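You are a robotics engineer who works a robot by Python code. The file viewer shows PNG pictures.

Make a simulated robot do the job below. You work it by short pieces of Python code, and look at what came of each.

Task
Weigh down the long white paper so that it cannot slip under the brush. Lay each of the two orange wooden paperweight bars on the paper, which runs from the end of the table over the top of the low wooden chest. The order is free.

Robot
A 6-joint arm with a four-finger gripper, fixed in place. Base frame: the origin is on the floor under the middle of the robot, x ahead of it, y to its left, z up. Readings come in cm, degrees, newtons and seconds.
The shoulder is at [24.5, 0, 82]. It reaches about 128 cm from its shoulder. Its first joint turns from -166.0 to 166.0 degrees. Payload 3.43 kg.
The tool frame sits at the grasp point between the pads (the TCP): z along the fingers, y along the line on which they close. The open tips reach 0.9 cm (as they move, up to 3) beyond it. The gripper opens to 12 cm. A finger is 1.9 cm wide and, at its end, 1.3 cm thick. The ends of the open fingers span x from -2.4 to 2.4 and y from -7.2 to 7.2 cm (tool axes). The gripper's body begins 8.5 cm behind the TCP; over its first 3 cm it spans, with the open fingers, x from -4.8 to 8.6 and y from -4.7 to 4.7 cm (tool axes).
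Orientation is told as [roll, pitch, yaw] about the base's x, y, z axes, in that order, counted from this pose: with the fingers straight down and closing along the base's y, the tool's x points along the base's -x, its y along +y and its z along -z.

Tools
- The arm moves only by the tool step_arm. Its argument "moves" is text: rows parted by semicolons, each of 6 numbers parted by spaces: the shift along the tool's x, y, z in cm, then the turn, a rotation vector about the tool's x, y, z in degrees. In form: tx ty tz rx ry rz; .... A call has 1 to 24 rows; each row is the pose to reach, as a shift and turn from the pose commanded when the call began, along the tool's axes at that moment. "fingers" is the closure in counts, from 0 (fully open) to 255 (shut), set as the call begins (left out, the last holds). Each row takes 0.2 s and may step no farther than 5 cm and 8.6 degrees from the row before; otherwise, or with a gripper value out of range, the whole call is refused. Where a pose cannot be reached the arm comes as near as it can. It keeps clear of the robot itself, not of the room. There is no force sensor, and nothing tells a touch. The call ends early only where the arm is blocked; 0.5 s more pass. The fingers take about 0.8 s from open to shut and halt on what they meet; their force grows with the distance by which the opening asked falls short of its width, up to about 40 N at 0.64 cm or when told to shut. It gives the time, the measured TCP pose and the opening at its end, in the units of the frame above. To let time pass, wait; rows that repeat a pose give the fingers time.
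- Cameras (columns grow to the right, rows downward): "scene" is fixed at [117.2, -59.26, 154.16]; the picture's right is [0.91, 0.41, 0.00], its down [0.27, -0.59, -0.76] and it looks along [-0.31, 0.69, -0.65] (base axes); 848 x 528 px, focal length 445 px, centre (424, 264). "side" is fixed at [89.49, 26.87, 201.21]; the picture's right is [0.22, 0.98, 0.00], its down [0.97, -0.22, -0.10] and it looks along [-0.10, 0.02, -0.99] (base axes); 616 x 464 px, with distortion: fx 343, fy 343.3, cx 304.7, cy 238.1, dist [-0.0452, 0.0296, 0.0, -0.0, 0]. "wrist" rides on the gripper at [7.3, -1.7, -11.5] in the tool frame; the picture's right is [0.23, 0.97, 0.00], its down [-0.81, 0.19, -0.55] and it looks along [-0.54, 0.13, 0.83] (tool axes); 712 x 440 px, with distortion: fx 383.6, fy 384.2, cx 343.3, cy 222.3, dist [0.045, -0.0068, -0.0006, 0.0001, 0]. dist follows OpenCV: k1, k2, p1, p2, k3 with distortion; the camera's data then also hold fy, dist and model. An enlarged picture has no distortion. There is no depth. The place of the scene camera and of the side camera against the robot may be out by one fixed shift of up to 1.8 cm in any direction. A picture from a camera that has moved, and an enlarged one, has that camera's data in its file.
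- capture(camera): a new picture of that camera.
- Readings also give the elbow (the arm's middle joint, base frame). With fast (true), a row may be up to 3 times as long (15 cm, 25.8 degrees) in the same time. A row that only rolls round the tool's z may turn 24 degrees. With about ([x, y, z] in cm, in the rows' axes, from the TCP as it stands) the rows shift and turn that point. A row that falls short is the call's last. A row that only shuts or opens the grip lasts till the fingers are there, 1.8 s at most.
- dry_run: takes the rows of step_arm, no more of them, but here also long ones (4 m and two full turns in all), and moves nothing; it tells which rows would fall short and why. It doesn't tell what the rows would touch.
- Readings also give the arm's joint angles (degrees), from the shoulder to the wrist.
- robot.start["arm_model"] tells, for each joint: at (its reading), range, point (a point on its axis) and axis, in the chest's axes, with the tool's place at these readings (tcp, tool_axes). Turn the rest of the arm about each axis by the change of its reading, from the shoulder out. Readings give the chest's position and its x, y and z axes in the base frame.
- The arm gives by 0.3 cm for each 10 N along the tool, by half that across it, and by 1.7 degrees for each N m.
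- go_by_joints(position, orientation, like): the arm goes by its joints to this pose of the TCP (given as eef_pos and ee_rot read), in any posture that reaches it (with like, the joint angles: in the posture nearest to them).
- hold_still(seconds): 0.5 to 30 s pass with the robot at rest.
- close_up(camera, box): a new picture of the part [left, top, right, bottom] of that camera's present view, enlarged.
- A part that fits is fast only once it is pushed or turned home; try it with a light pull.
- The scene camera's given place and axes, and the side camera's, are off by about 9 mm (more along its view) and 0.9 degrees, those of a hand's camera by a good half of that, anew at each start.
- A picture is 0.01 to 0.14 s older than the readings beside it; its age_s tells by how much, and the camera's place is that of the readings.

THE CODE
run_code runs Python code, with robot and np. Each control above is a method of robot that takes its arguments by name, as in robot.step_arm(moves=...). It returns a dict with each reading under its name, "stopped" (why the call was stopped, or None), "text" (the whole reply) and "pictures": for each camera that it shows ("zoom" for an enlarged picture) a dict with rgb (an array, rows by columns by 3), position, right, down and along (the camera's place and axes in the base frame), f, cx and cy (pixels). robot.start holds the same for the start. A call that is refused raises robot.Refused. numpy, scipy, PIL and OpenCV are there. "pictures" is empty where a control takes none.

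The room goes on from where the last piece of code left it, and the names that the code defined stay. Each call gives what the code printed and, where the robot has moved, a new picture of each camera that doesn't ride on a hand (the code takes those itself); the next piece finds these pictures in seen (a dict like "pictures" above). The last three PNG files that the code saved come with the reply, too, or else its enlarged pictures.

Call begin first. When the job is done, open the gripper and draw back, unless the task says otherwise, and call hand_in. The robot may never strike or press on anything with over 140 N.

Request:
begin()

```text
The code runs in /workdir/runs/start0.
time: 0.0
eef_pos: [26.62, 32.54, 102.41]
ee_rot: [0.3, 0.1, 0.0]
width: 11.97
joint angles: [-89.2, -25.9, 0.0, 89.6, -0.7, 89.8, 89.2]
elbow: [24.61, -21.95, 126.68]
chest position: [25.7, -0.05, 81.67]
chest axes: [[0.9999, 0.0004, -0.0132], [-0.0004, 1.0, 0.0], [0.0132, 0.0, 0.9999]]
at 0 s; pictures: scene, side
```

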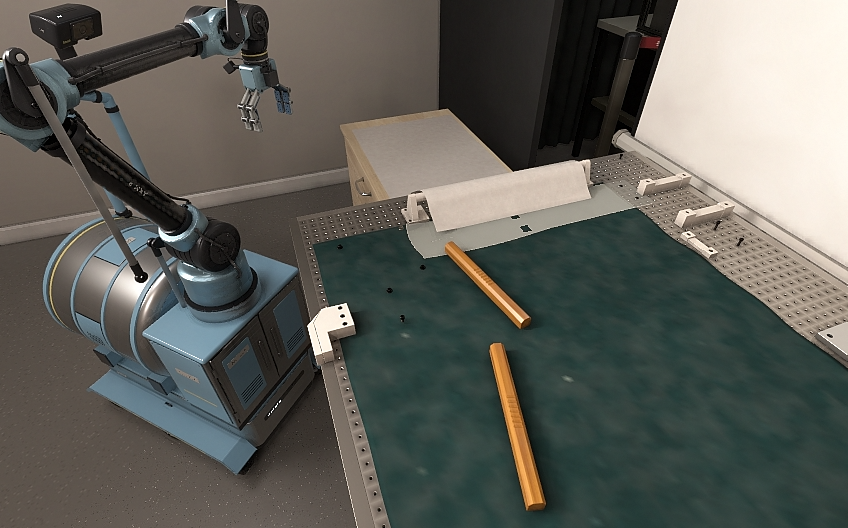

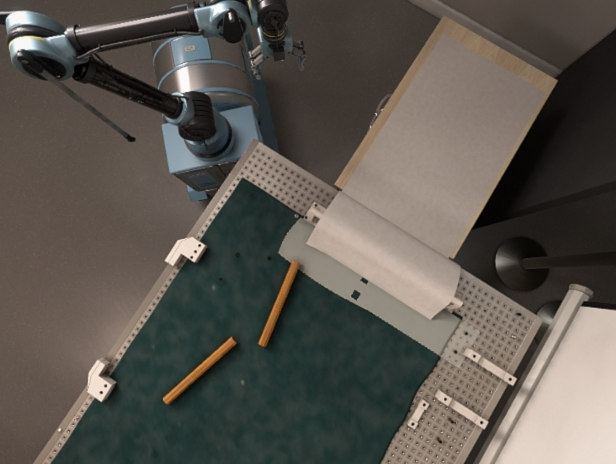

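```python
import json
from PIL import Image
print(robot.start.keys())
print(robot.start['text'])
print(robot.start['arm_model'])
for k,v in robot.start['pictures'].items():
    print(k,{a:b for a,b in v.items() if a!='rgb'})
a=robot.close_up(camera='side',box=[290,0,590,340])
b=robot.close_up(camera='scene',box=[320,90,660,290])
c=robot.close_up(camera='side',box=[130,230,330,430])
for n,r in zip('abc',(a,b,c)):
    print(r['text']); print({a:b for a,b in r['pictures']['zoom'].items() if a!='rgb'}, r['pictures']['zoom']['rgb'].shape)
```

```text
dict_keys(['stopped', 'text', 'time', 'eef_pos', 'ee_rot', 'width', 'joint angles', 'elbow', 'chest position', 'chest axes', 'pictures', 'arm_model'])
time: 0.0
eef_pos: [26.62, 32.54, 102.41]
ee_rot: [0.3, 0.1, 0.0]
width: 11.97
joint angles: [-89.2, -25.9, 0.0, 89.6, -0.7, 89.8, 89.2]
elbow: [24.61, -21.95, 126.68]
chest position: [25.7, -0.05, 81.67]
chest axes: [[0.9999, 0.0004, -0.0132], [-0.0004, 1.0, 0.0], [0.0132, 0.0, 0.9999]]
{'at': [-89.22, -25.92, 0.0, 89.56, -0.7, 89.83, 89.19], 'range': [[-164.0, 164.0], [-52.0, 84.0], [0.0, 0.0], [28.0, 167.0], [-164.0, 164.0], [-115.0, 115.0], [-172.0, 172.0]], 'point': [[-0.87, 0.0, -15.66], [-1.09, 0.0, 0.34], [-1.35, -6.53, 13.78], [-1.97, -21.78, 45.14], [-1.38, 22.4, 45.49], [-1.24, 32.39, 45.49], [-1.08, 32.41, 38.99]], 'axis': [[0.0132, 0.0, -0.9999], [0.0, 0.0, 0.0], [0.0, 0.0, 0.0], [0.0, 0.0, 0.0], [0.0136, 0.9999, 0.0002], [-0.9996, 0.0136, -0.0254], [0.0254, 0.0028, -0.9997]], 'slides': [False, False, False, False, False, False, False], 'tcp': [-0.62, 32.46, 21.2], 'tool_axes': [[-0.9997, -0.0005, -0.0254], [-0.0005, 1.0, 0.0027], [0.0254, 0.0028, -0.9997]]}
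scene {'position': array([117.2 , -59.26, 154.16]), 'right': array([0.9117, 0.4109, 0.    ]), 'down': array([ 0.2678, -0.5941, -0.7586]), 'along': array([-0.3117,  0.6916, -0.6516]), 'f': 445.0, 'cx': 424.0, 'cy': 264.0, 'age_s': 0.097}
wrist {'position': array([ 19.31,  30.7 , 113.95]), 'right': array([-0.2307,  0.973 ,  0.0046]), 'down': array([0.8121, 0.19  , 0.5517]), 'along': array([ 0.5359,  0.131 , -0.834 ]), 'f': 383.6, 'cx': 343.3, 'cy': 222.3, 'fy': 384.2, 'dist': array([ 0.045 , -0.0068, -0.0006,  0.0001,  0.    ]), 'model': 'radial', 'age_s': 0.036}
side {'position': array([ 89.49,  26.87, 201.21]), 'right': array([0.2196, 0.9756, 0.    ]), 'down': array([ 0.9706, -0.2185, -0.1009]), 'along': array([-0.0984,  0.0222, -0.9949]), 'f': 343.0, 'cx': 304.7, 'cy': 238.1, 'fy': 343.3, 'dist': array([-0.0452,  0.0296,  0.    , -0.    ,  0.    ]), 'model': 'radial', 'age_s': 0.097}
1.34 times; it has an f, cx and cy of its own
{'position': array([ 89.49,  26.87, 201.21]), 'right': array([0.2196, 0.9756, 0.    ]), 'down': array([ 0.9706, -0.2185, -0.1009]), 'along': array([-0.0984,  0.0222, -0.9949]), 'f': 458.6, 'cx': 182.5, 'cy': 323.4, 'age_s': 0.097} (462, 616, 3)
2.49 times; it has an f, cx and cy of its own
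{'position': array([117.2 , -59.26, 154.16]), 'right': array([0.9117, 0.4109, 0.    ]), 'down': array([ 0.2678, -0.5941, -0.7586]), 'along': array([-0.3117,  0.6916, -0.6516]), 'f': 1109.8, 'cx': 259.4, 'cy': 448.6, 'age_s': 0.097} (528, 848, 3)
2.27 times; it has an f, cx and cy of its own
{'position': array([ 89.49,  26.87, 201.21]), 'right': array([0.2196, 0.9756, 0.    ]), 'down': array([ 0.9706, -0.2185, -0.1009]), 'along': array([-0.0984,  0.0222, -0.9949]), 'f': 780.3, 'cx': 480.8, 'cy': 18.5, 'age_s': 0.097} (462, 616, 3)
at 0 s; pictures: 002_zoom.png, 003_zoom.png, 004_zoom.png
```

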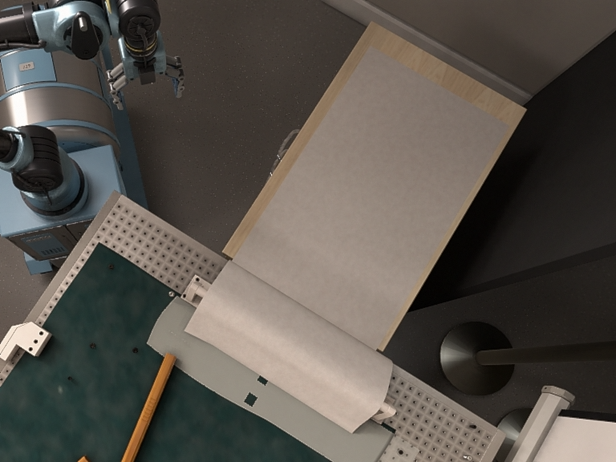

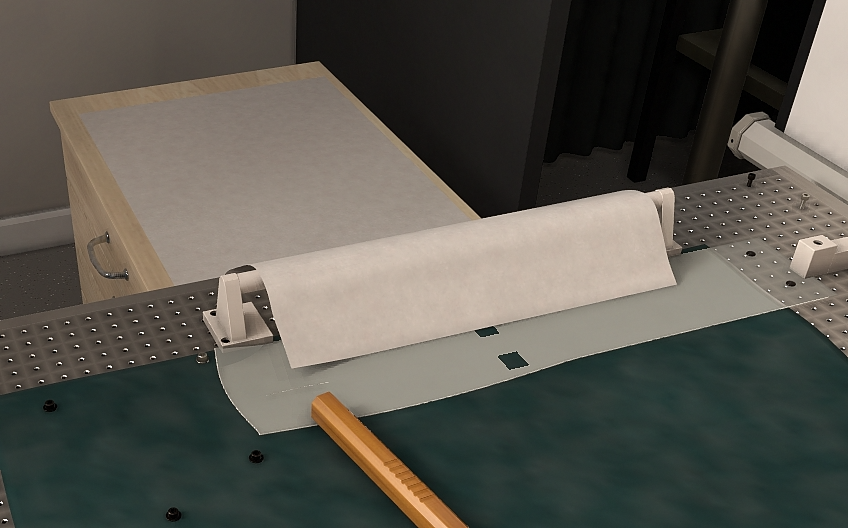

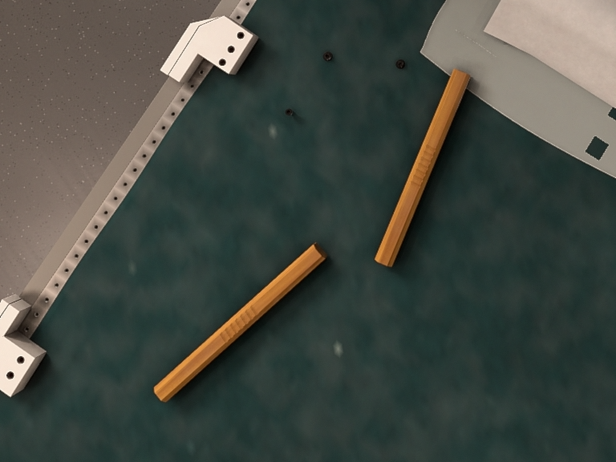

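```python
import cv2
from scipy.spatial.transform import Rotation as Rot
np.set_printoptions(precision=2,suppress=True)
def ray(p,uv):
    K=np.array([[p['f'],0,p['cx']],[0,p.get('fy',p['f']),p['cy']],[0,0,1]])
    d=p.get('dist',None)
    x=cv2.undistortPoints(np.array([[uv]],float),K,None if d is None else np.array(d))[0,0]
    v=p['right']*x[0]+p['down']*x[1]+p['along']
    return np.array(p['position']),v/np.linalg.norm(v)
def onz(p,uv,z):
    o,v=ray(p,uv); return o+v*(z-o[2])/v[2]
def tri(*obs):
    A=np.zeros((3,3));b=np.zeros(3);rs=[]
    for p,uv in obs:
        o,v=ray(p,uv);M=np.eye(3)-np.outer(v,v);A+=M;b+=M@o;rs.append((o,M))
    x=np.linalg.solve(A,b)
    return x,[round(float(np.linalg.norm(M@(x-o))),2) for o,M in rs]
def proj(p,X):
    X=np.atleast_2d(X).astype(float)-p['position']
    c=np.stack([X@p['right'],X@p['down'],X@p['along']],1)
    K=np.array([[p['f'],0,p['cx']],[0,p.get('fy',p['f']),p['cy']],[0,0,1]])
    d=p.get('dist',np.zeros(5))
    return cv2.projectPoints(c,np.zeros(3),np.zeros(3),K,np.array(d))[0][:,0]
S=robot.start['pictures']['scene'];T=robot.start['pictures']['side']
za=a['pictures']['zoom'];zb=b['pictures']['zoom'];zc=c['pictures']['zoom']
print('A1',tri((S,(450,243)),(zc,(461,72))))
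print('A2',tri((S,(525,320)),(zc,(384,264))))
print('B1',tri((S,(497,345)),(zc,(320,248))))
print('B2',tri((S,(536,503)),(zc,(160,396))))
print('chest far L',tri((zb,(50,101)),(za,(372,22))))
print('chest far R',tri((zb,(319,62)),(za,(526,110))))
print('paper far L',tri((zb,(79,112)),(za,(370,46))))
print('paper far R',tri((zb,(313,77)),(za,(507,125))))
print('paper near L',tri((zb,(292,367)),(za,(185,331))))
print('paper near R',tri((zb,(677,285)),(za,(353,432))))
print('hole',tri((zb,(513,360)),(za,(251,399))))
print('table corner',tri((S,(297,217)),(za,(120,192))))
print('screw',tri((zb,(256,456)),(zc,(401,64))))
Image.fromarray(robot.start['pictures']['wrist']['rgb']).save('w0.png')
```

```text
A1 (array([85.76, 25.03, 84.21]), [0.67, 0.67])
A2 (array([110.29,   7.72,  83.61]), [0.21, 0.21])
B1 (array([106.42,  -0.98,  83.21]), [0.62, 0.62])
B2 (array([121.2 , -27.65,  83.76]), [0.1, 0.1])
chest far L (array([ -3.07, 109.22,  67.05]), [0.66, 0.66])
chest far R (array([ 35.82, 148.33,  66.77]), [1.03, 1.03])
paper far L (array([  5.06, 106.24,  67.56]), [0.78, 0.78])
paper far R (array([ 38.34, 141.09,  66.64]), [0.2, 0.2])
paper near L (array([80.34, 29.87, 83.01]), [0.5, 0.5])
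paper near R (array([115.36,  66.25,  81.34]), [0.79, 0.79])
hole (array([101.29,  42.62,  81.68]), [0.66, 0.66])
table corner (array([40.15, 21.34, 81.83]), [0.91, 0.91])
screw (array([82.27, 16.26, 81.8 ]), [0.48, 0.48])
at 0 s; pictures: w0.png
```

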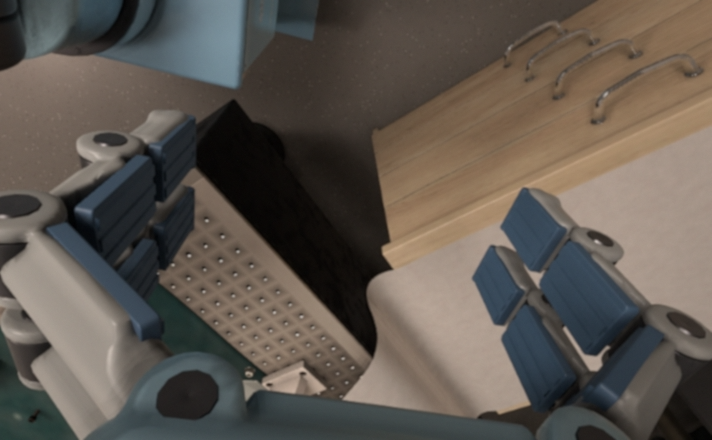

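```python
R0=np.diag([-1.,1,-1])
def Rm(rpy): return Rot.from_euler('xyz',rpy,degrees=True).as_matrix()@R0
def rpy_of(R): return Rot.from_matrix(R@R0).as_euler('xyz',degrees=True)
st={'r':robot.start}
cmd={'p':np.array(robot.start['eef_pos'],float),'R':Rm(robot.start['ee_rot'])}
def row(p,R,p0,Rb):
    t=Rb.T@(np.array(p)-p0); r=Rot.from_matrix(Rb.T@R).as_rotvec(degrees=True)
    return ' '.join('%.3f'%x for x in list(t)+list(r))
def show(r):
    print('t',r['time'],'pos',r['eef_pos'],'rot',r['ee_rot'],'w',r['width'],'J',r['joint angles'],'stopped',r['stopped'])
def dry(p,rpy):
    r=robot.dry_run(moves=row(p,Rm(rpy),cmd['p'],cmd['R'])); return r['text']
def move(p,rpy=None,step=3.5,astep=6,fingers=None,R=None,verbose=True):
    p=np.array(p,float)
    if R is None: R=cmd['R'] if rpy is None else Rm(rpy)
    p0,Rb=cmd['p'].copy(),cmd['R'].copy()
    rv=Rot.from_matrix(Rb.T@R).as_rotvec()
    n=max(1,int(np.ceil(max(np.linalg.norm(p-p0)/step,np.degrees(np.linalg.norm(rv))/astep))))
    ss=list(np.arange(1,n+1)/n)
    if n>=4: # soft start and stop
        ss=[0.3/n]+[(0.3+ (n-0.6)*k/n)/n for k in range(1,n+1)]+[1.0]
    W=[(p0+(p-p0)*s,Rb@Rot.from_rotvec(rv*s).as_matrix()) for s in ss]
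    for i in range(0,len(W),24):
        ch=W[i:i+24]
        kw={} if fingers is None else {'fingers':fingers}
        r=robot.step_arm(moves='; '.join(row(q,Q,cmd['p'],cmd['R']) for q,Q in ch),**kw)
        st['r']=r
        cmd['p'],cmd['R']=ch[-1][0].copy(),ch[-1][1].copy()
        if r['stopped']:
            print('STOPPED',r['text']); cmd['p']=np.array(r['eef_pos'],float);cmd['R']=Rm(r['ee_rot']);break
    if verbose: show(r)
    return r
def snap(name=None,cam='wrist'):
    p=robot.capture(camera=cam)['pictures'][cam]
    if name: Image.fromarray(p['rgb']).save(name+'.png')
    return p
for nm,uv in dict(chestNL=(223,252),paperNL=(232,260),chestNR=(383,351),paperNR=(377,349),paperFL=(370,46),paperFR=(507,125)).items():
    print(nm,onz(za,uv,67))
for P in [(65,80,69),(50,94,69),(42,100,69),(36,104,69),(32,108,69)]:
    print(P,dry(P,(0,0,46)))
```

```text
chestNL [57.95 46.38 67.  ]
paperNL [60.91 48.45 67.  ]
chestNR [97.   85.27 67.  ]
paperNR [96.05 83.71 67.  ]
paperFL [  3.88 106.38  67.  ]
paperFR [ 38.29 140.74  67.  ]
(65, 80, 69) every row is in reach
(50, 94, 69) every row is in reach
(42, 100, 69) every row is in reach
(36, 104, 69) would fall short: row 1 (row 1: joint 2 at its end (1 is at the shoulder); short by 1.4 cm and 1.0 degrees; no clear posture reaches the last pose from here; it does with the tool turned by [30.0, 1.0, 0.0] degrees about the base axes)
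(32, 108, 69) would fall short: row 1 (row 1: the arm is stretched; short by 5.7 cm and 3.0 degrees; no clear posture reaches the last pose from here; it does with the tool turned by [30.0, 1.0, 0.0] degrees about the base axes)
at 0 s; pictures: scene, side
```

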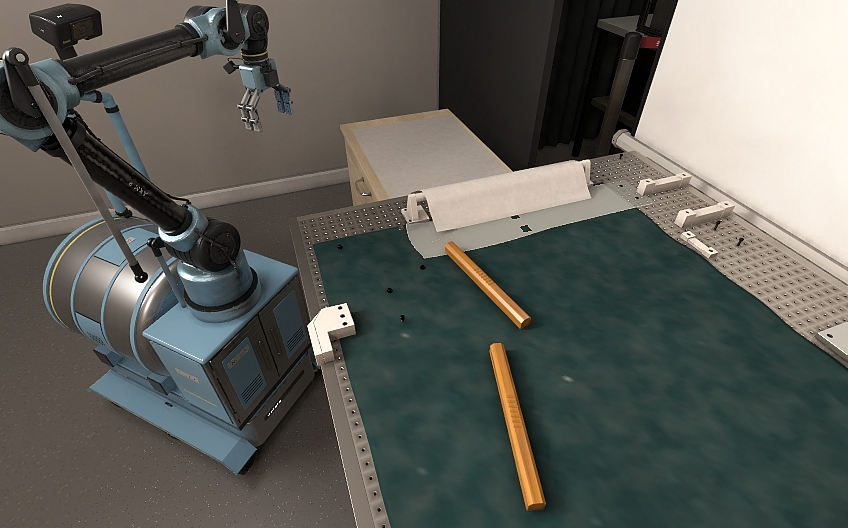

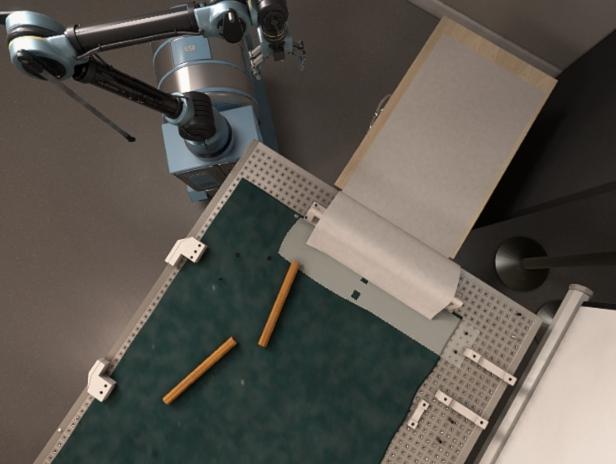

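```python
move((38,62,103),(0,0,45))
w1=snap('w1')
move((28,80,103),(0,0,75))
w2=snap('w2')
```

```text
t 3.5 pos [37.77, 62.2, 103.12] rot [-0.1, 0.1, 45.0] w 11.97 J [-79.5, 10.5, 0.0, 94.0, -0.7, 90.0, 34.4] stopped None
t 5.7 pos [27.88, 79.77, 103.01] rot [-0.2, 0.0, 75.0] w 11.97 J [-88.9, 31.1, 0.0, 85.9, -1.0, 90.0, 13.9] stopped None
at 6 s; pictures: scene, side, w1.png, w2.png
```

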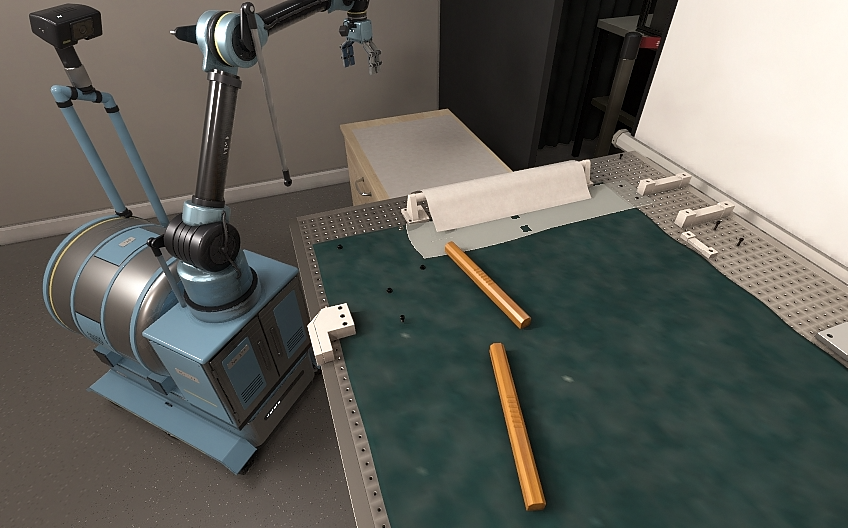

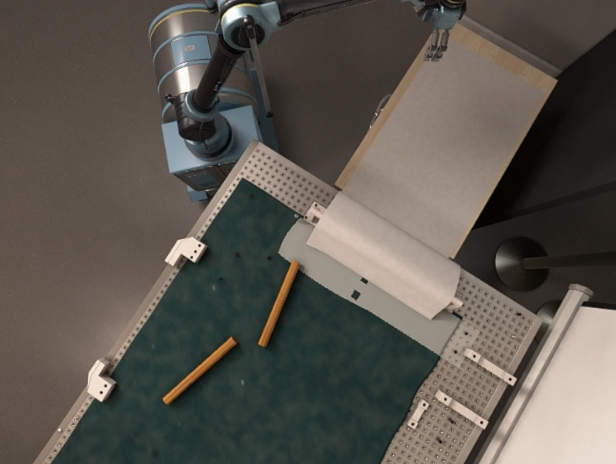

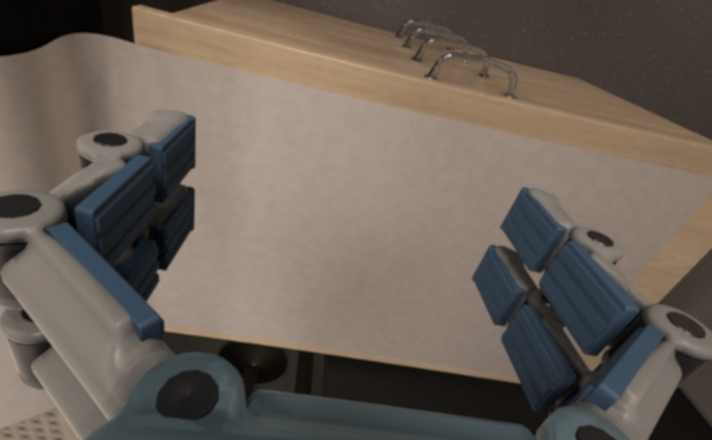

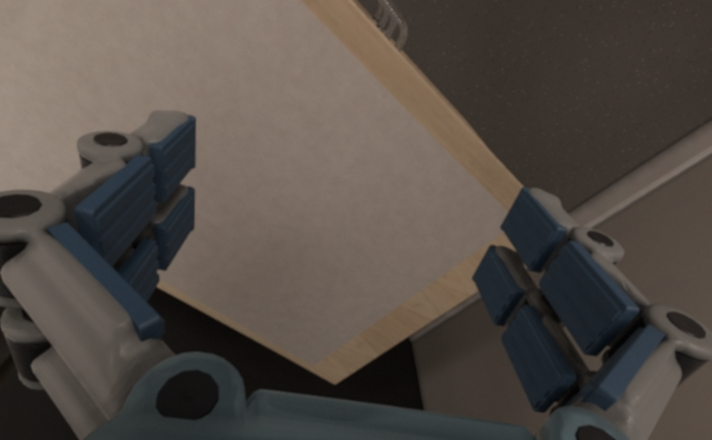

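```python
w0=robot.start['pictures']['wrist']
print('chest NL',tri((w0,(382,247)),(w1,(132,6))), tri((w0,(382,247)),(w1,(132,6)),(za,(223,252))))
print('chest FR',tri((w2,(335,384)),(zb,(319,62)),(za,(526,110))))
print('paper FR',tri((w2,(308,366)),(zb,(313,77)),(za,(507,125))))
for z in (66,67,68):
    print(z)
    print(' w1 left edge',onz(w1,(140,46),z),onz(w1,(400,112),z),onz(w1,(700,174),z))
    print(' w2 left edge',onz(w2,(305,3),z),onz(w2,(500,203),z))
    print(' w1 right edge',onz(w1,(170,328),z),onz(w1,(500,374),z),' w2',onz(w2,(165,284),z),onz(w2,(308,366),z))
move((55,55,106),(0,0,20))
move((93,20,104),(0,0,-35))
w3=snap('w3')
```

```text
chest NL (array([56.89, 46.42, 61.52]), [0.43, 0.43]) (array([56.74, 46.66, 61.83]), [0.46, 0.53, 0.47])
chest FR (array([ 33.31, 152.37,  62.92]), [2.01, 2.61, 0.65])
paper FR (array([ 37.56, 142.16,  65.1 ]), [1.22, 1.08, 0.15])
66
 w1 left edge [57.67 50.18 66.  ] [35.54 72.5  66.  ] [  4.97 101.79  66.  ]
 w2 left edge [32.06 75.77 66.  ] [  5.75 101.81  66.  ]
 w1 right edge [89.49 86.06 66.  ] [ 42.7  130.68  66.  ]  w2 [ 59.19 116.27  66.  ] [ 36.81 138.98  66.  ]
67
 w1 left edge [57.18 50.29 67.  ] [35.5  72.15 67.  ] [  5.56 100.84  67.  ]
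 w2 left edge [31.97 75.7  67.  ] [  6.2 101.2  67. ]
 w1 right edge [88.34 85.44 67.  ] [ 42.51 129.14  67.  ]  w2 [ 58.54 115.37  67.  ] [ 36.62 137.61  67.  ]
68
 w1 left edge [56.69 50.4  68.  ] [35.46 71.81 68.  ] [ 6.15 99.9  68.  ]
 w2 left edge [31.88 75.62 68.  ] [  6.64 100.6   68.  ]
 w1 right edge [87.2  84.81 68.  ] [ 42.33 127.6   68.  ]  w2 [ 57.89 114.46  68.  ] [ 36.43 136.24  68.  ]
t 8.8 pos [54.58, 54.64, 106.04] rot [0.1, 0.0, 20.1] w 11.97 J [-62.5, 8.5, 0.0, 90.4, -0.7, 89.5, 42.4] stopped None
t 12.6 pos [92.85, 19.78, 104.26] rot [0.1, 0.0, -34.9] w 11.97 J [-16.5, 17.7, 0.0, 89.4, -0.1, 89.1, 51.5] stopped None
at 13 s; pictures: scene, side, w3.png
```

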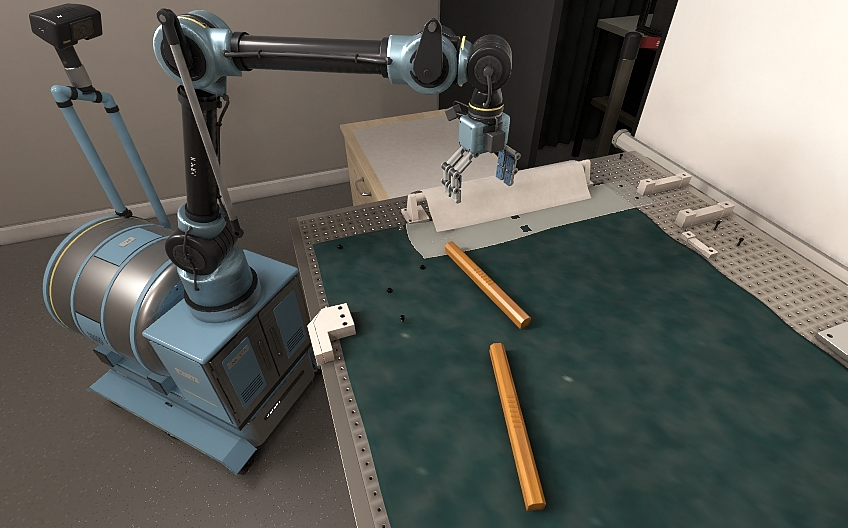

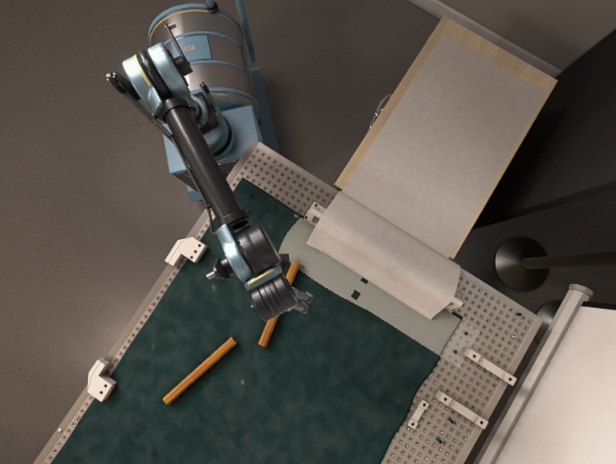

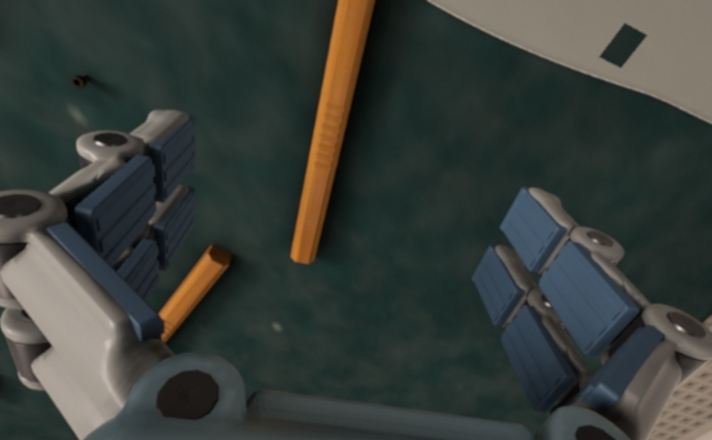

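```python
move((82,27,104),(0,0,-35))
w4=snap('w4')
move((88,12,104),(0,0,-35))
w5=snap('w5')
```

```text
t 14.2 pos [81.83, 26.77, 104.21] rot [0.1, -0.4, -35.0] w 11.97 J [-25.9, 8.7, 0.0, 92.1, -0.7, 89.2, 60.9] stopped None
t 16.6 pos [87.91, 11.86, 104.27] rot [-0.1, -0.2, -35.0] w 11.97 J [-11.0, 9.9, 0.0, 91.8, -0.3, 89.2, 46.0] stopped None
at 17 s; pictures: scene, side, w4.png, w5.png
```

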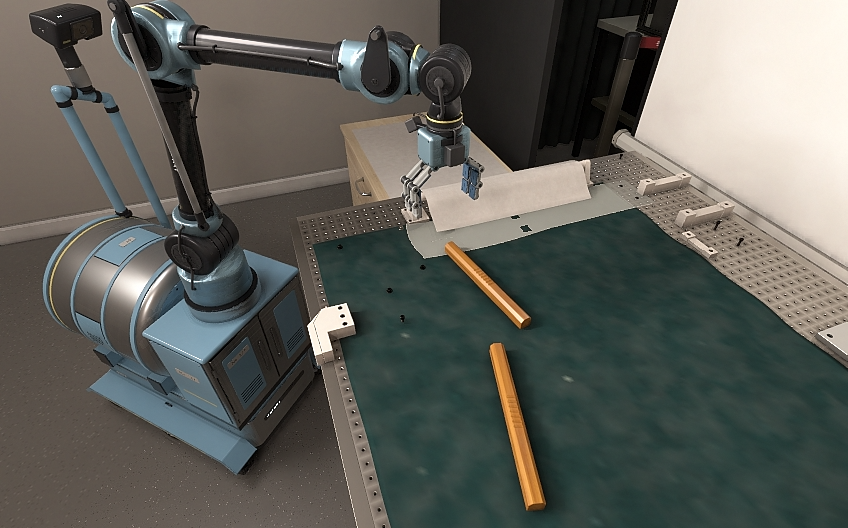

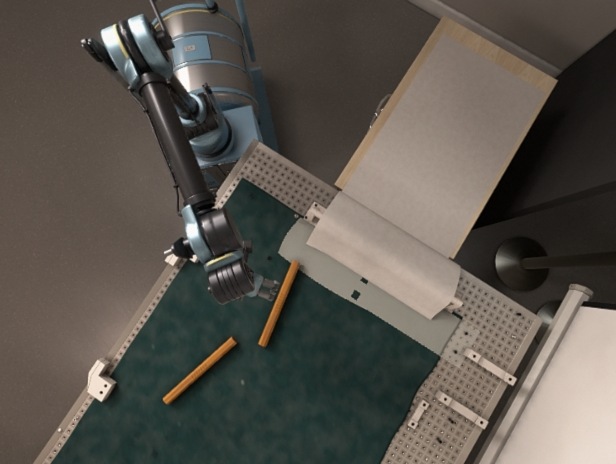

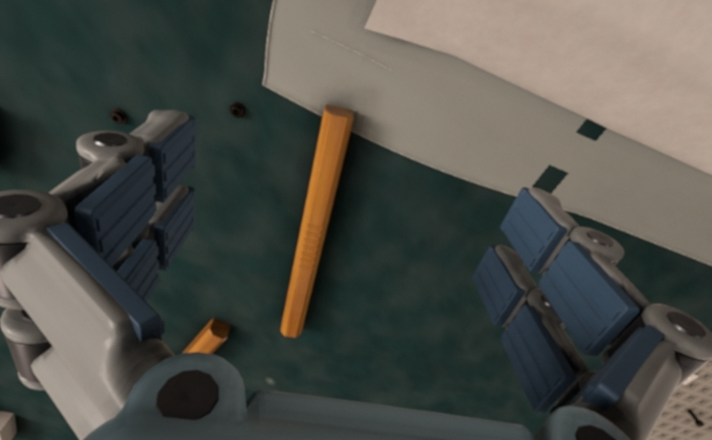

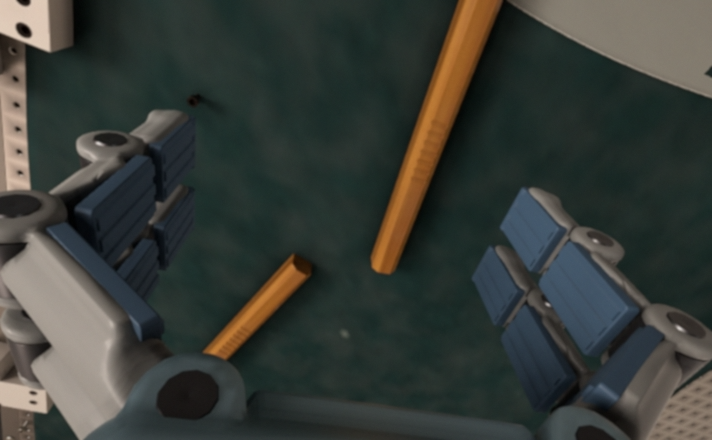

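```python
print('spot',tri((w3,(277,326)),(w4,(270,381)),(w5,(344,333))))
print('hole corner',tri((w3,(626,23)),(w4,(549,165))), tri((w3,(647,36)),(w4,(568,173))))
print('A2 top',tri((w3,(302,263)),(w4,(290,337)),(w5,(382,273))))
print('B1 face',tri((w3,(220,256)),(w4,(220,328)),(w5,(302,265))))
print('screw',tri((w3,(78,80)),(w5,(193,101))))
for z in (83,84):
    print(z,onz(w4,(338,109),z),onz(w4,(290,337),z),onz(w3,(302,263),z),onz(w5,(382,273),z))
    print('  w',onz(w4,(305,200),z),onz(w4,(331,204),z))
r=robot.close_up(camera='wrist',box=[250,210,430,320])
r=robot.close_up(camera='scene',box=[480,440,600,520])
r=robot.close_up(camera='scene',box=[440,260,580,360])
```

```text
spot (array([120.83,  -1.25,  79.32]), [0.07, 0.1, 0.06])
hole corner (array([98.3 , 42.42, 79.96]), [0.02, 0.02]) (array([100.12,  44.19,  79.67]), [0.01, 0.01])
A2 top (array([110.14,   7.77,  81.83]), [0.06, 0.1, 0.08])
B1 face (array([106.41,  -0.96,  80.64]), [0.07, 0.05, 0.03])
screw (array([85.28, -1.44, 81.35]), [0.08, 0.08])
83 [84.22 25.24 83.  ] [109.05   8.5   83.  ] [109.24   8.32  83.  ] [109.06   7.95  83.  ]
  w [91.34 18.82 83.  ] [92.71 21.03 83.  ]
84 [83.93 25.37 84.  ] [108.01   9.14  84.  ] [108.52   8.76  84.  ] [108.2    8.15  84.  ]
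  w [90.83 19.15 84.  ] [92.16 21.29 84.  ]
at 17 s; pictures: 025_zoom.png, 026_zoom.png, 027_zoom.png
```

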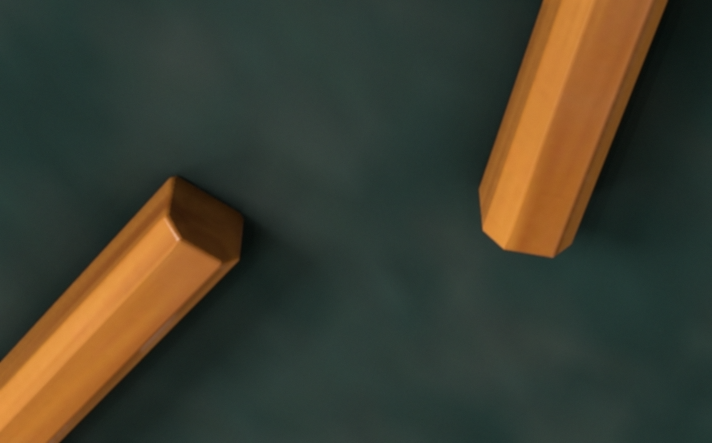

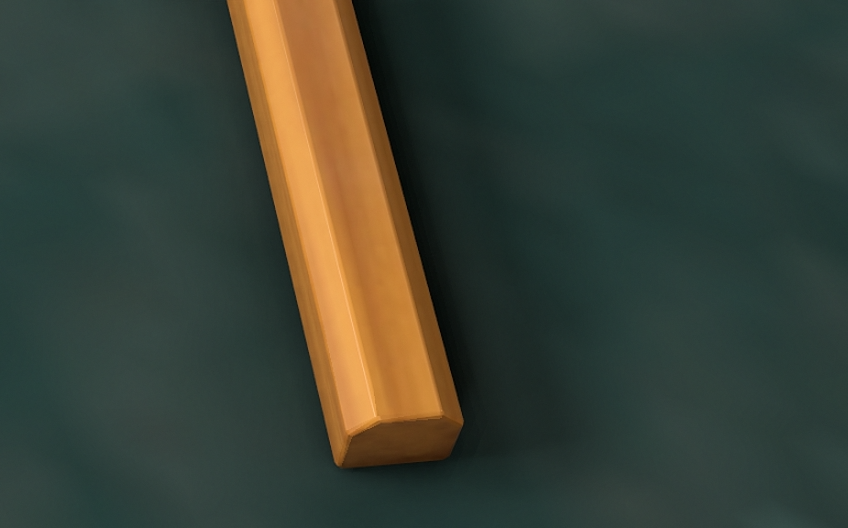

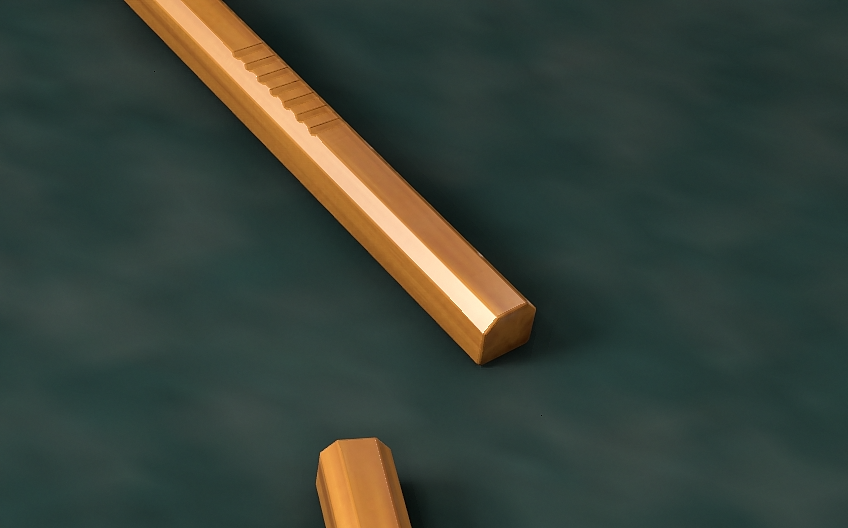

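```python
move((97.4,16.5,93),(0,0,-34.2))
def grip(c,n=5):
    r=robot.step_arm(moves='; '.join(['0 0 0 0 0 0']*n),fingers=c); st['r']=r; show(r); return r
ims=[];ws=[];Z={}
for cnt in (0,130,195,255):
    r=grip(cnt)
    uv=proj(S,r['eef_pos'])[0]
    z=robot.close_up(camera='scene',box=[int(uv[0]-60),int(uv[1]-50),int(uv[0]+60),int(uv[1]+30)])['pictures']['zoom']
    w=snap(); Z[cnt]=(z,w,r)
    ims.append(z['rgb']);ws.append(w['rgb'])
grip(130)
Image.fromarray(np.vstack([np.hstack(ims[:2]),np.hstack(ims[2:])])).save('f1.png')
Image.fromarray(np.vstack([np.hstack(ws[:2]),np.hstack(ws[2:])])).save('f2.png')
```

```text
t 18.5 pos [97.21, 16.53, 93.21] rot [-0.2, -0.2, -34.5] w 11.97 J [-13.1, 23.4, 0.0, 101.6, -0.4, 89.3, 47.6] stopped None
t 19.6 pos [97.18, 16.54, 93.21] rot [-0.2, -0.2, -33.9] w 11.97 J [-13.1, 23.3, 0.0, 101.6, -0.4, 89.3, 47.1] stopped None
t 21.4 pos [97.21, 16.51, 93.16] rot [-0.2, -0.1, -33.9] w 5.84 J [-13.1, 23.4, 0.0, 101.6, -0.3, 89.4, 47.1] stopped None
t 23.0 pos [97.24, 16.53, 93.19] rot [0.1, -0.2, -34.0] w 2.85 J [-13.0, 23.3, 0.0, 101.7, -0.2, 89.0, 47.0] stopped None
t 24.6 pos [97.21, 16.52, 93.2] rot [0.0, -0.2, -34.0] w 0.0 J [-13.0, 23.3, 0.0, 101.7, -0.2, 89.1, 47.0] stopped None
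t 26.2 pos [97.19, 16.52, 93.21] rot [0.0, -0.1, -34.0] w 5.83 J [-13.0, 23.3, 0.0, 101.6, -0.2, 89.2, 47.0] stopped None
at 26 s; pictures: scene, side, f1.png, f2.png
```

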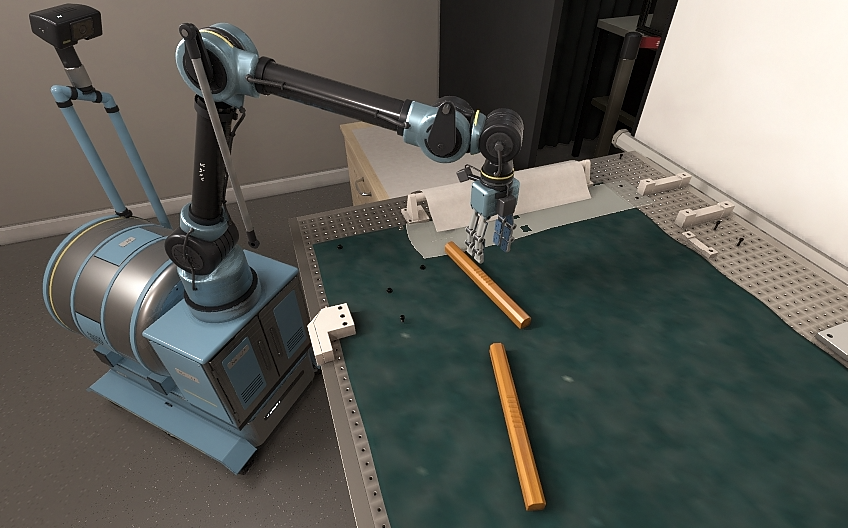

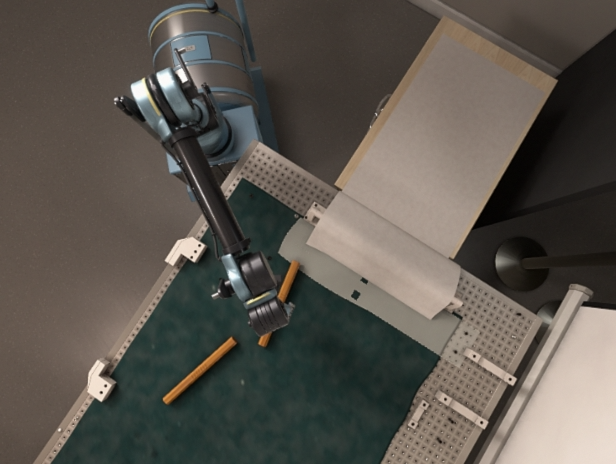

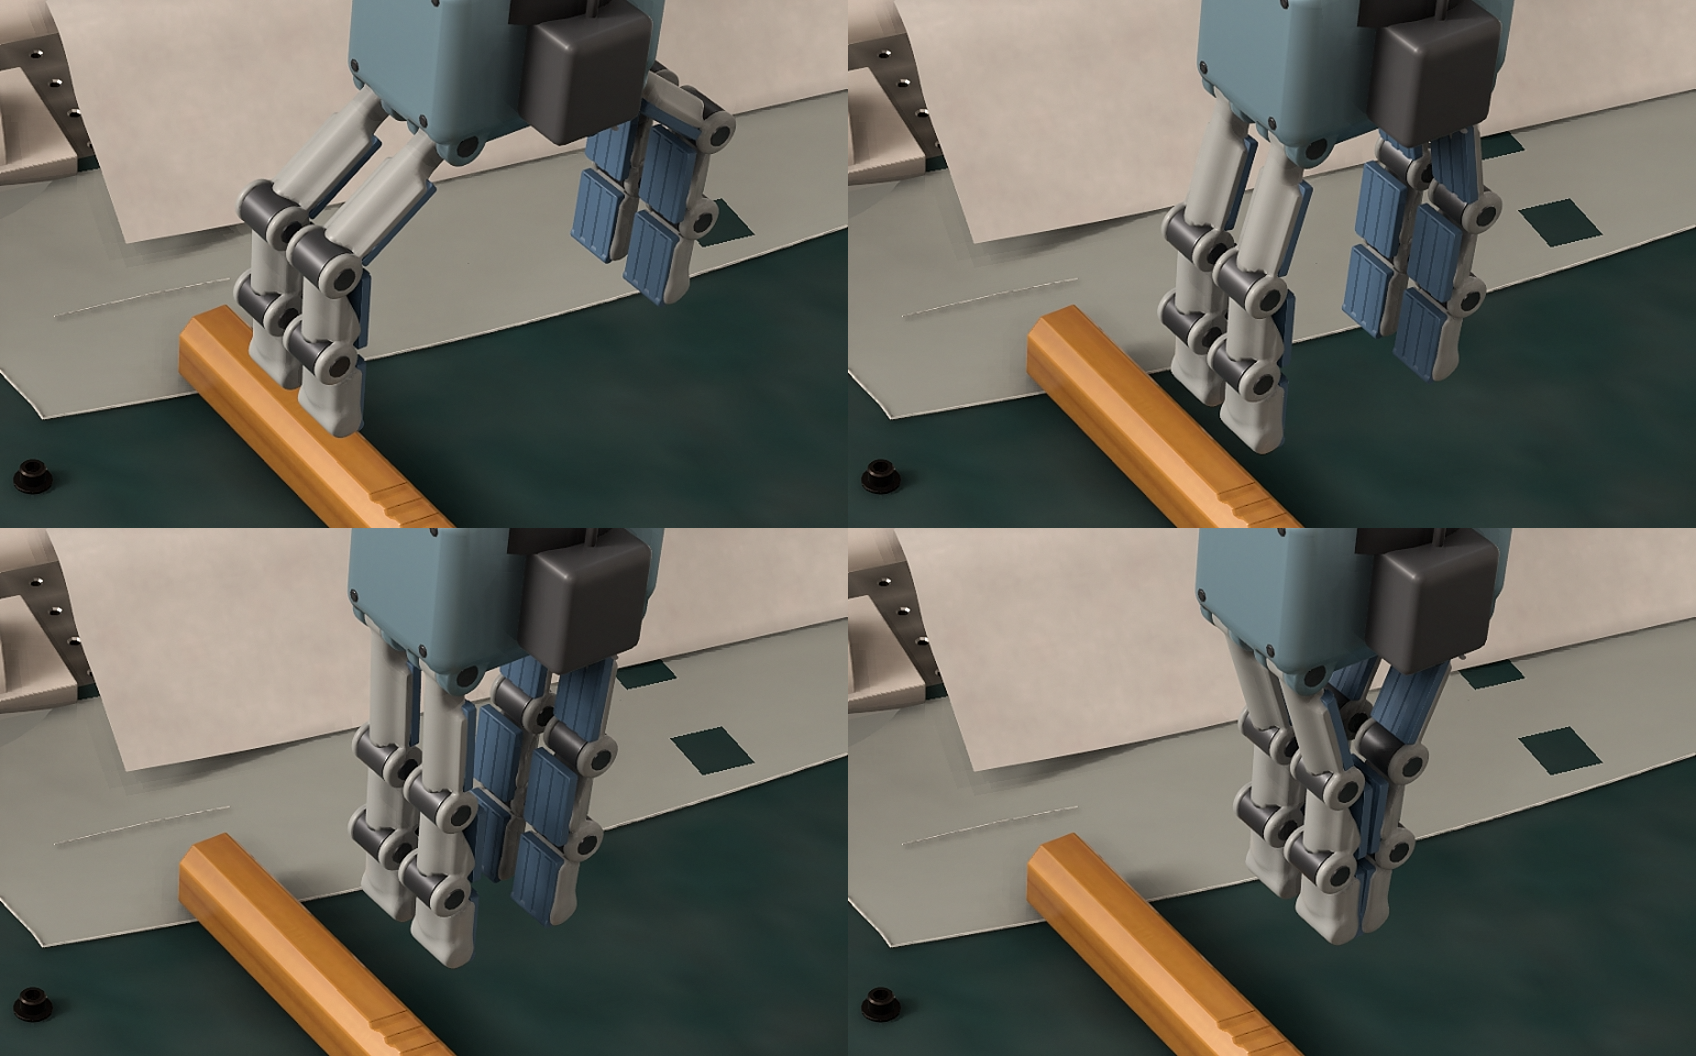

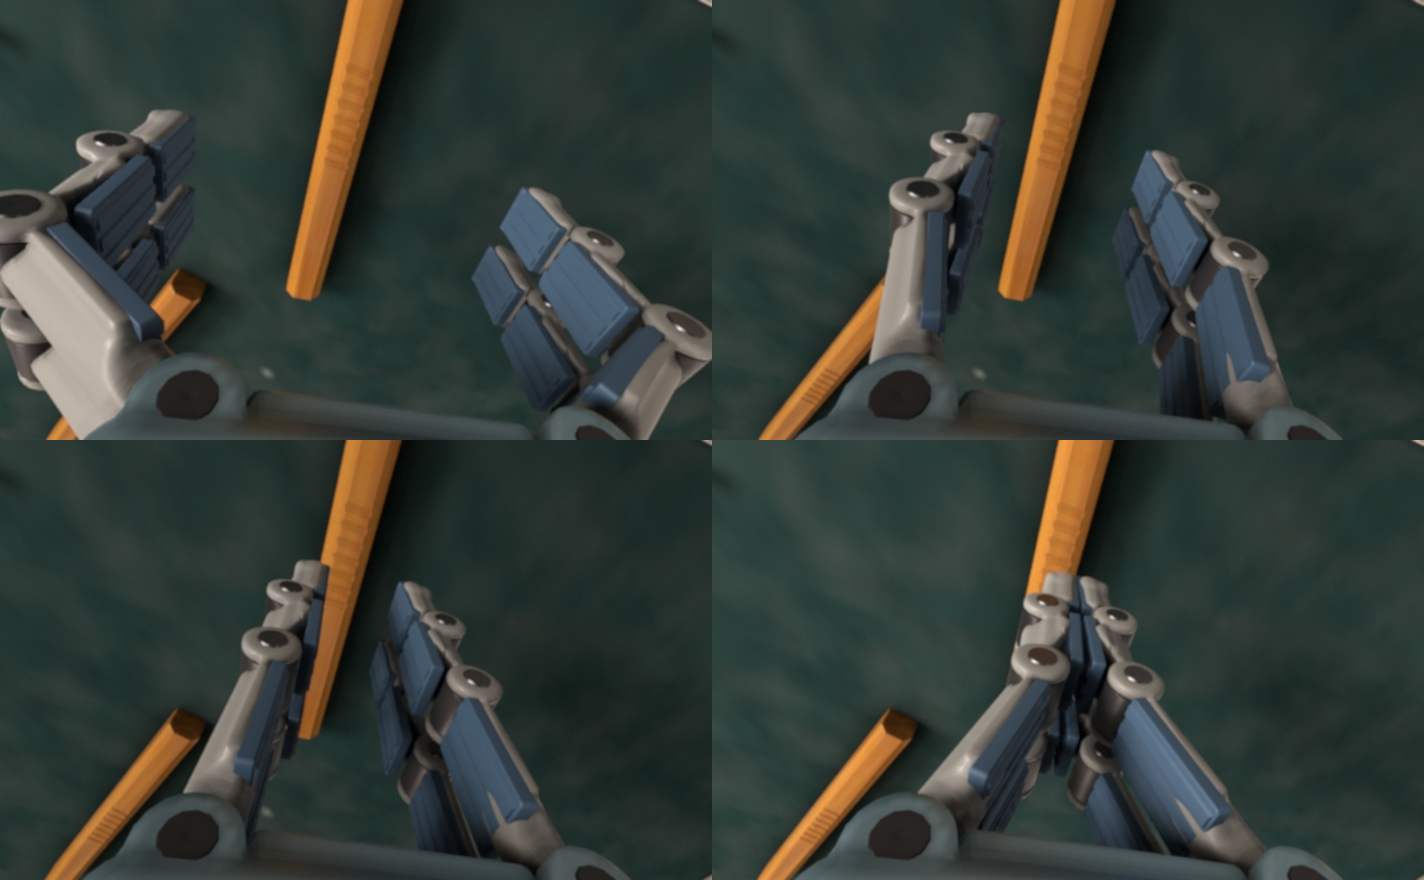

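```python
w6=Z[0][1]
print('spot',tri((w3,(277,326)),(w4,(270,381)),(w5,(344,333)),(w6,(268,372))))
print('A2 top',tri((w3,(302,263)),(w4,(290,337)),(w5,(382,273)),(w6,(302,299))))
z,w,r=Z[255]
Rr=Rm(r['ee_rot']);P=np.array(r['eef_pos'])
print('closed tip in scene zoom',proj(z,P+Rr@np.array([-2.2,0,2.8])),'seen (513,409)')
print('closed tip in wrist',proj(w,P+Rr@np.array([2.3,0,2.8])),'seen (364,135)')
print('open tips in wrist',proj(w6,[P+Rr@np.array([x,y,0.9]) for x in (2.3,-2.3) for y in (-6,6)]))
def toolc(X,r=None):
    r=r or st['r']; return Rm(r['ee_rot']).T@(np.array(X)-np.array(r['eef_pos']))
move((97.45,16.45,86),step=2)
w7=snap('w7')
def scz(name=None,hw=60,P=None,cam='scene'):
    C=S if cam=='scene' else T
    uv=proj(C,st['r']['eef_pos'] if P is None else P)[0]
    z=robot.close_up(camera=cam,box=[int(uv[0]-hw),int(uv[1]-hw*0.62),int(uv[0]+hw),int(uv[1]+hw*0.62)])['pictures']['zoom']
    if name: Image.fromarray(z['rgb']).save(name+'.png')
    return z
z7=scz('z7')
```

```text
spot (array([120.97,  -1.27,  79.24]), [0.11, 0.07, 0.11, 0.17])
A2 top (array([110.21,   7.77,  81.8 ]), [0.1, 0.07, 0.12, 0.14])
closed tip in scene zoom [[459.79 432.  ]] seen (513,409)
closed tip in wrist [[358.88 127.08]] seen (364,135)
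open tips in wrist [[178.43 105.88]
 [521.91 183.66]
 [178.8  222.77]
 [469.33 277.81]]
t 27.8 pos [97.24, 16.42, 86.23] rot [0.0, -0.1, -34.0] w 5.83 J [-13.0, 25.6, 0.0, 109.9, -0.2, 89.2, 47.0] stopped None
at 28 s; pictures: scene, side, w7.png, z7.png
```

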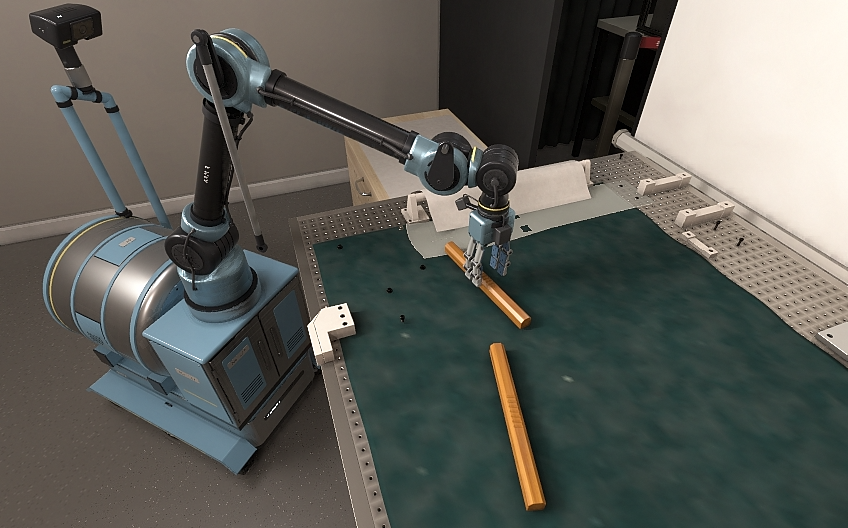

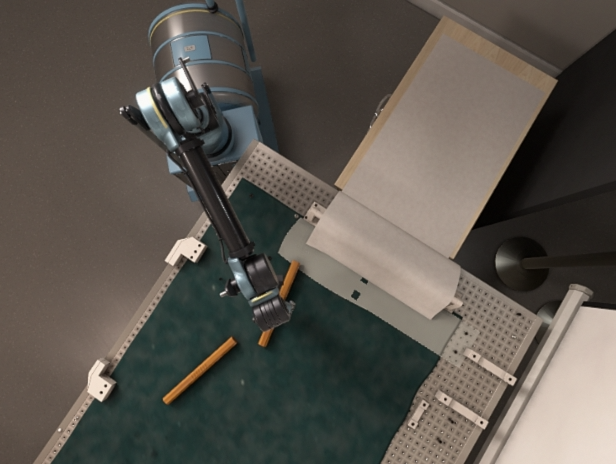

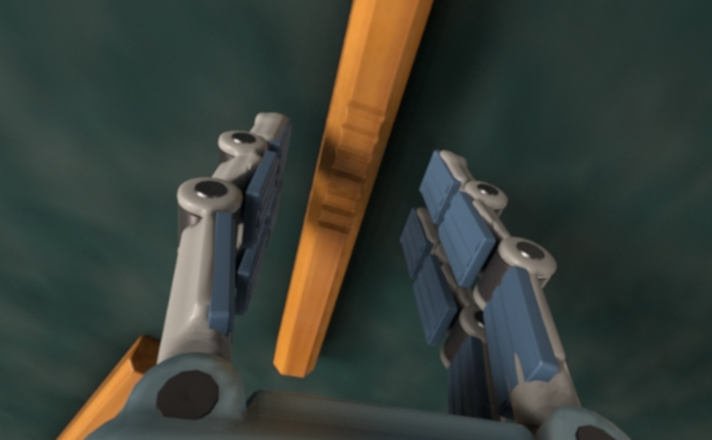

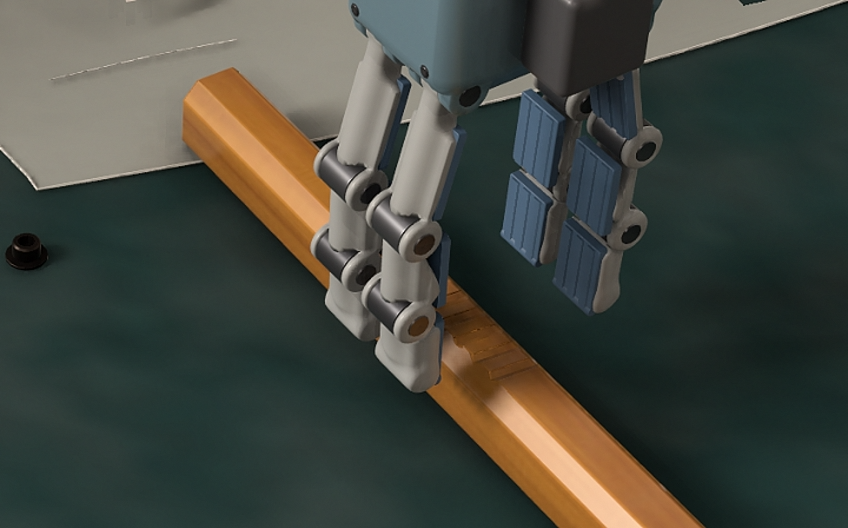

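```python
for uv in [(366,108),(335,229)]: print(toolc(onz(w7,uv,82.1)))
print('edges',[toolc(onz(w7,uv,81.3)) for uv in [(353,2),(433,2),(315,175),(372,186),(281,335),(322,345)]])
for z in (84.5,83.7,83.2):
    move((97.4,16.4,z),step=1)
w8=snap('w8');z8=scz('z8',40)
```

```text
[2.77 0.21 4.13]
[-3.39  0.28  4.14]
edges [array([ 6.17, -1.18,  4.92]), array([6.84, 1.7 , 4.92]), array([-1.1 , -1.22,  4.93]), array([-1.04,  1.59,  4.93]), array([-12.75,  -1.18,   4.95]), array([-13.1 ,   1.57,   4.95])]
t 28.6 pos [97.36, 16.37, 84.72] rot [0.0, -0.1, -34.0] w 5.83 J [-12.9, 26.3, 0.0, 111.7, -0.2, 89.2, 46.9] stopped None
t 29.2 pos [97.27, 16.38, 84.05] rot [0.0, -0.1, -34.0] w 5.83 J [-12.9, 26.6, 0.0, 112.6, -0.2, 89.2, 46.9] stopped None
t 29.7 pos [97.24, 16.23, 83.6] rot [0.0, -0.1, -34.0] w 5.83 J [-12.9, 26.8, 0.0, 113.1, -0.2, 89.2, 46.9] stopped None
at 30 s; pictures: scene, side, w8.png, z8.png
```

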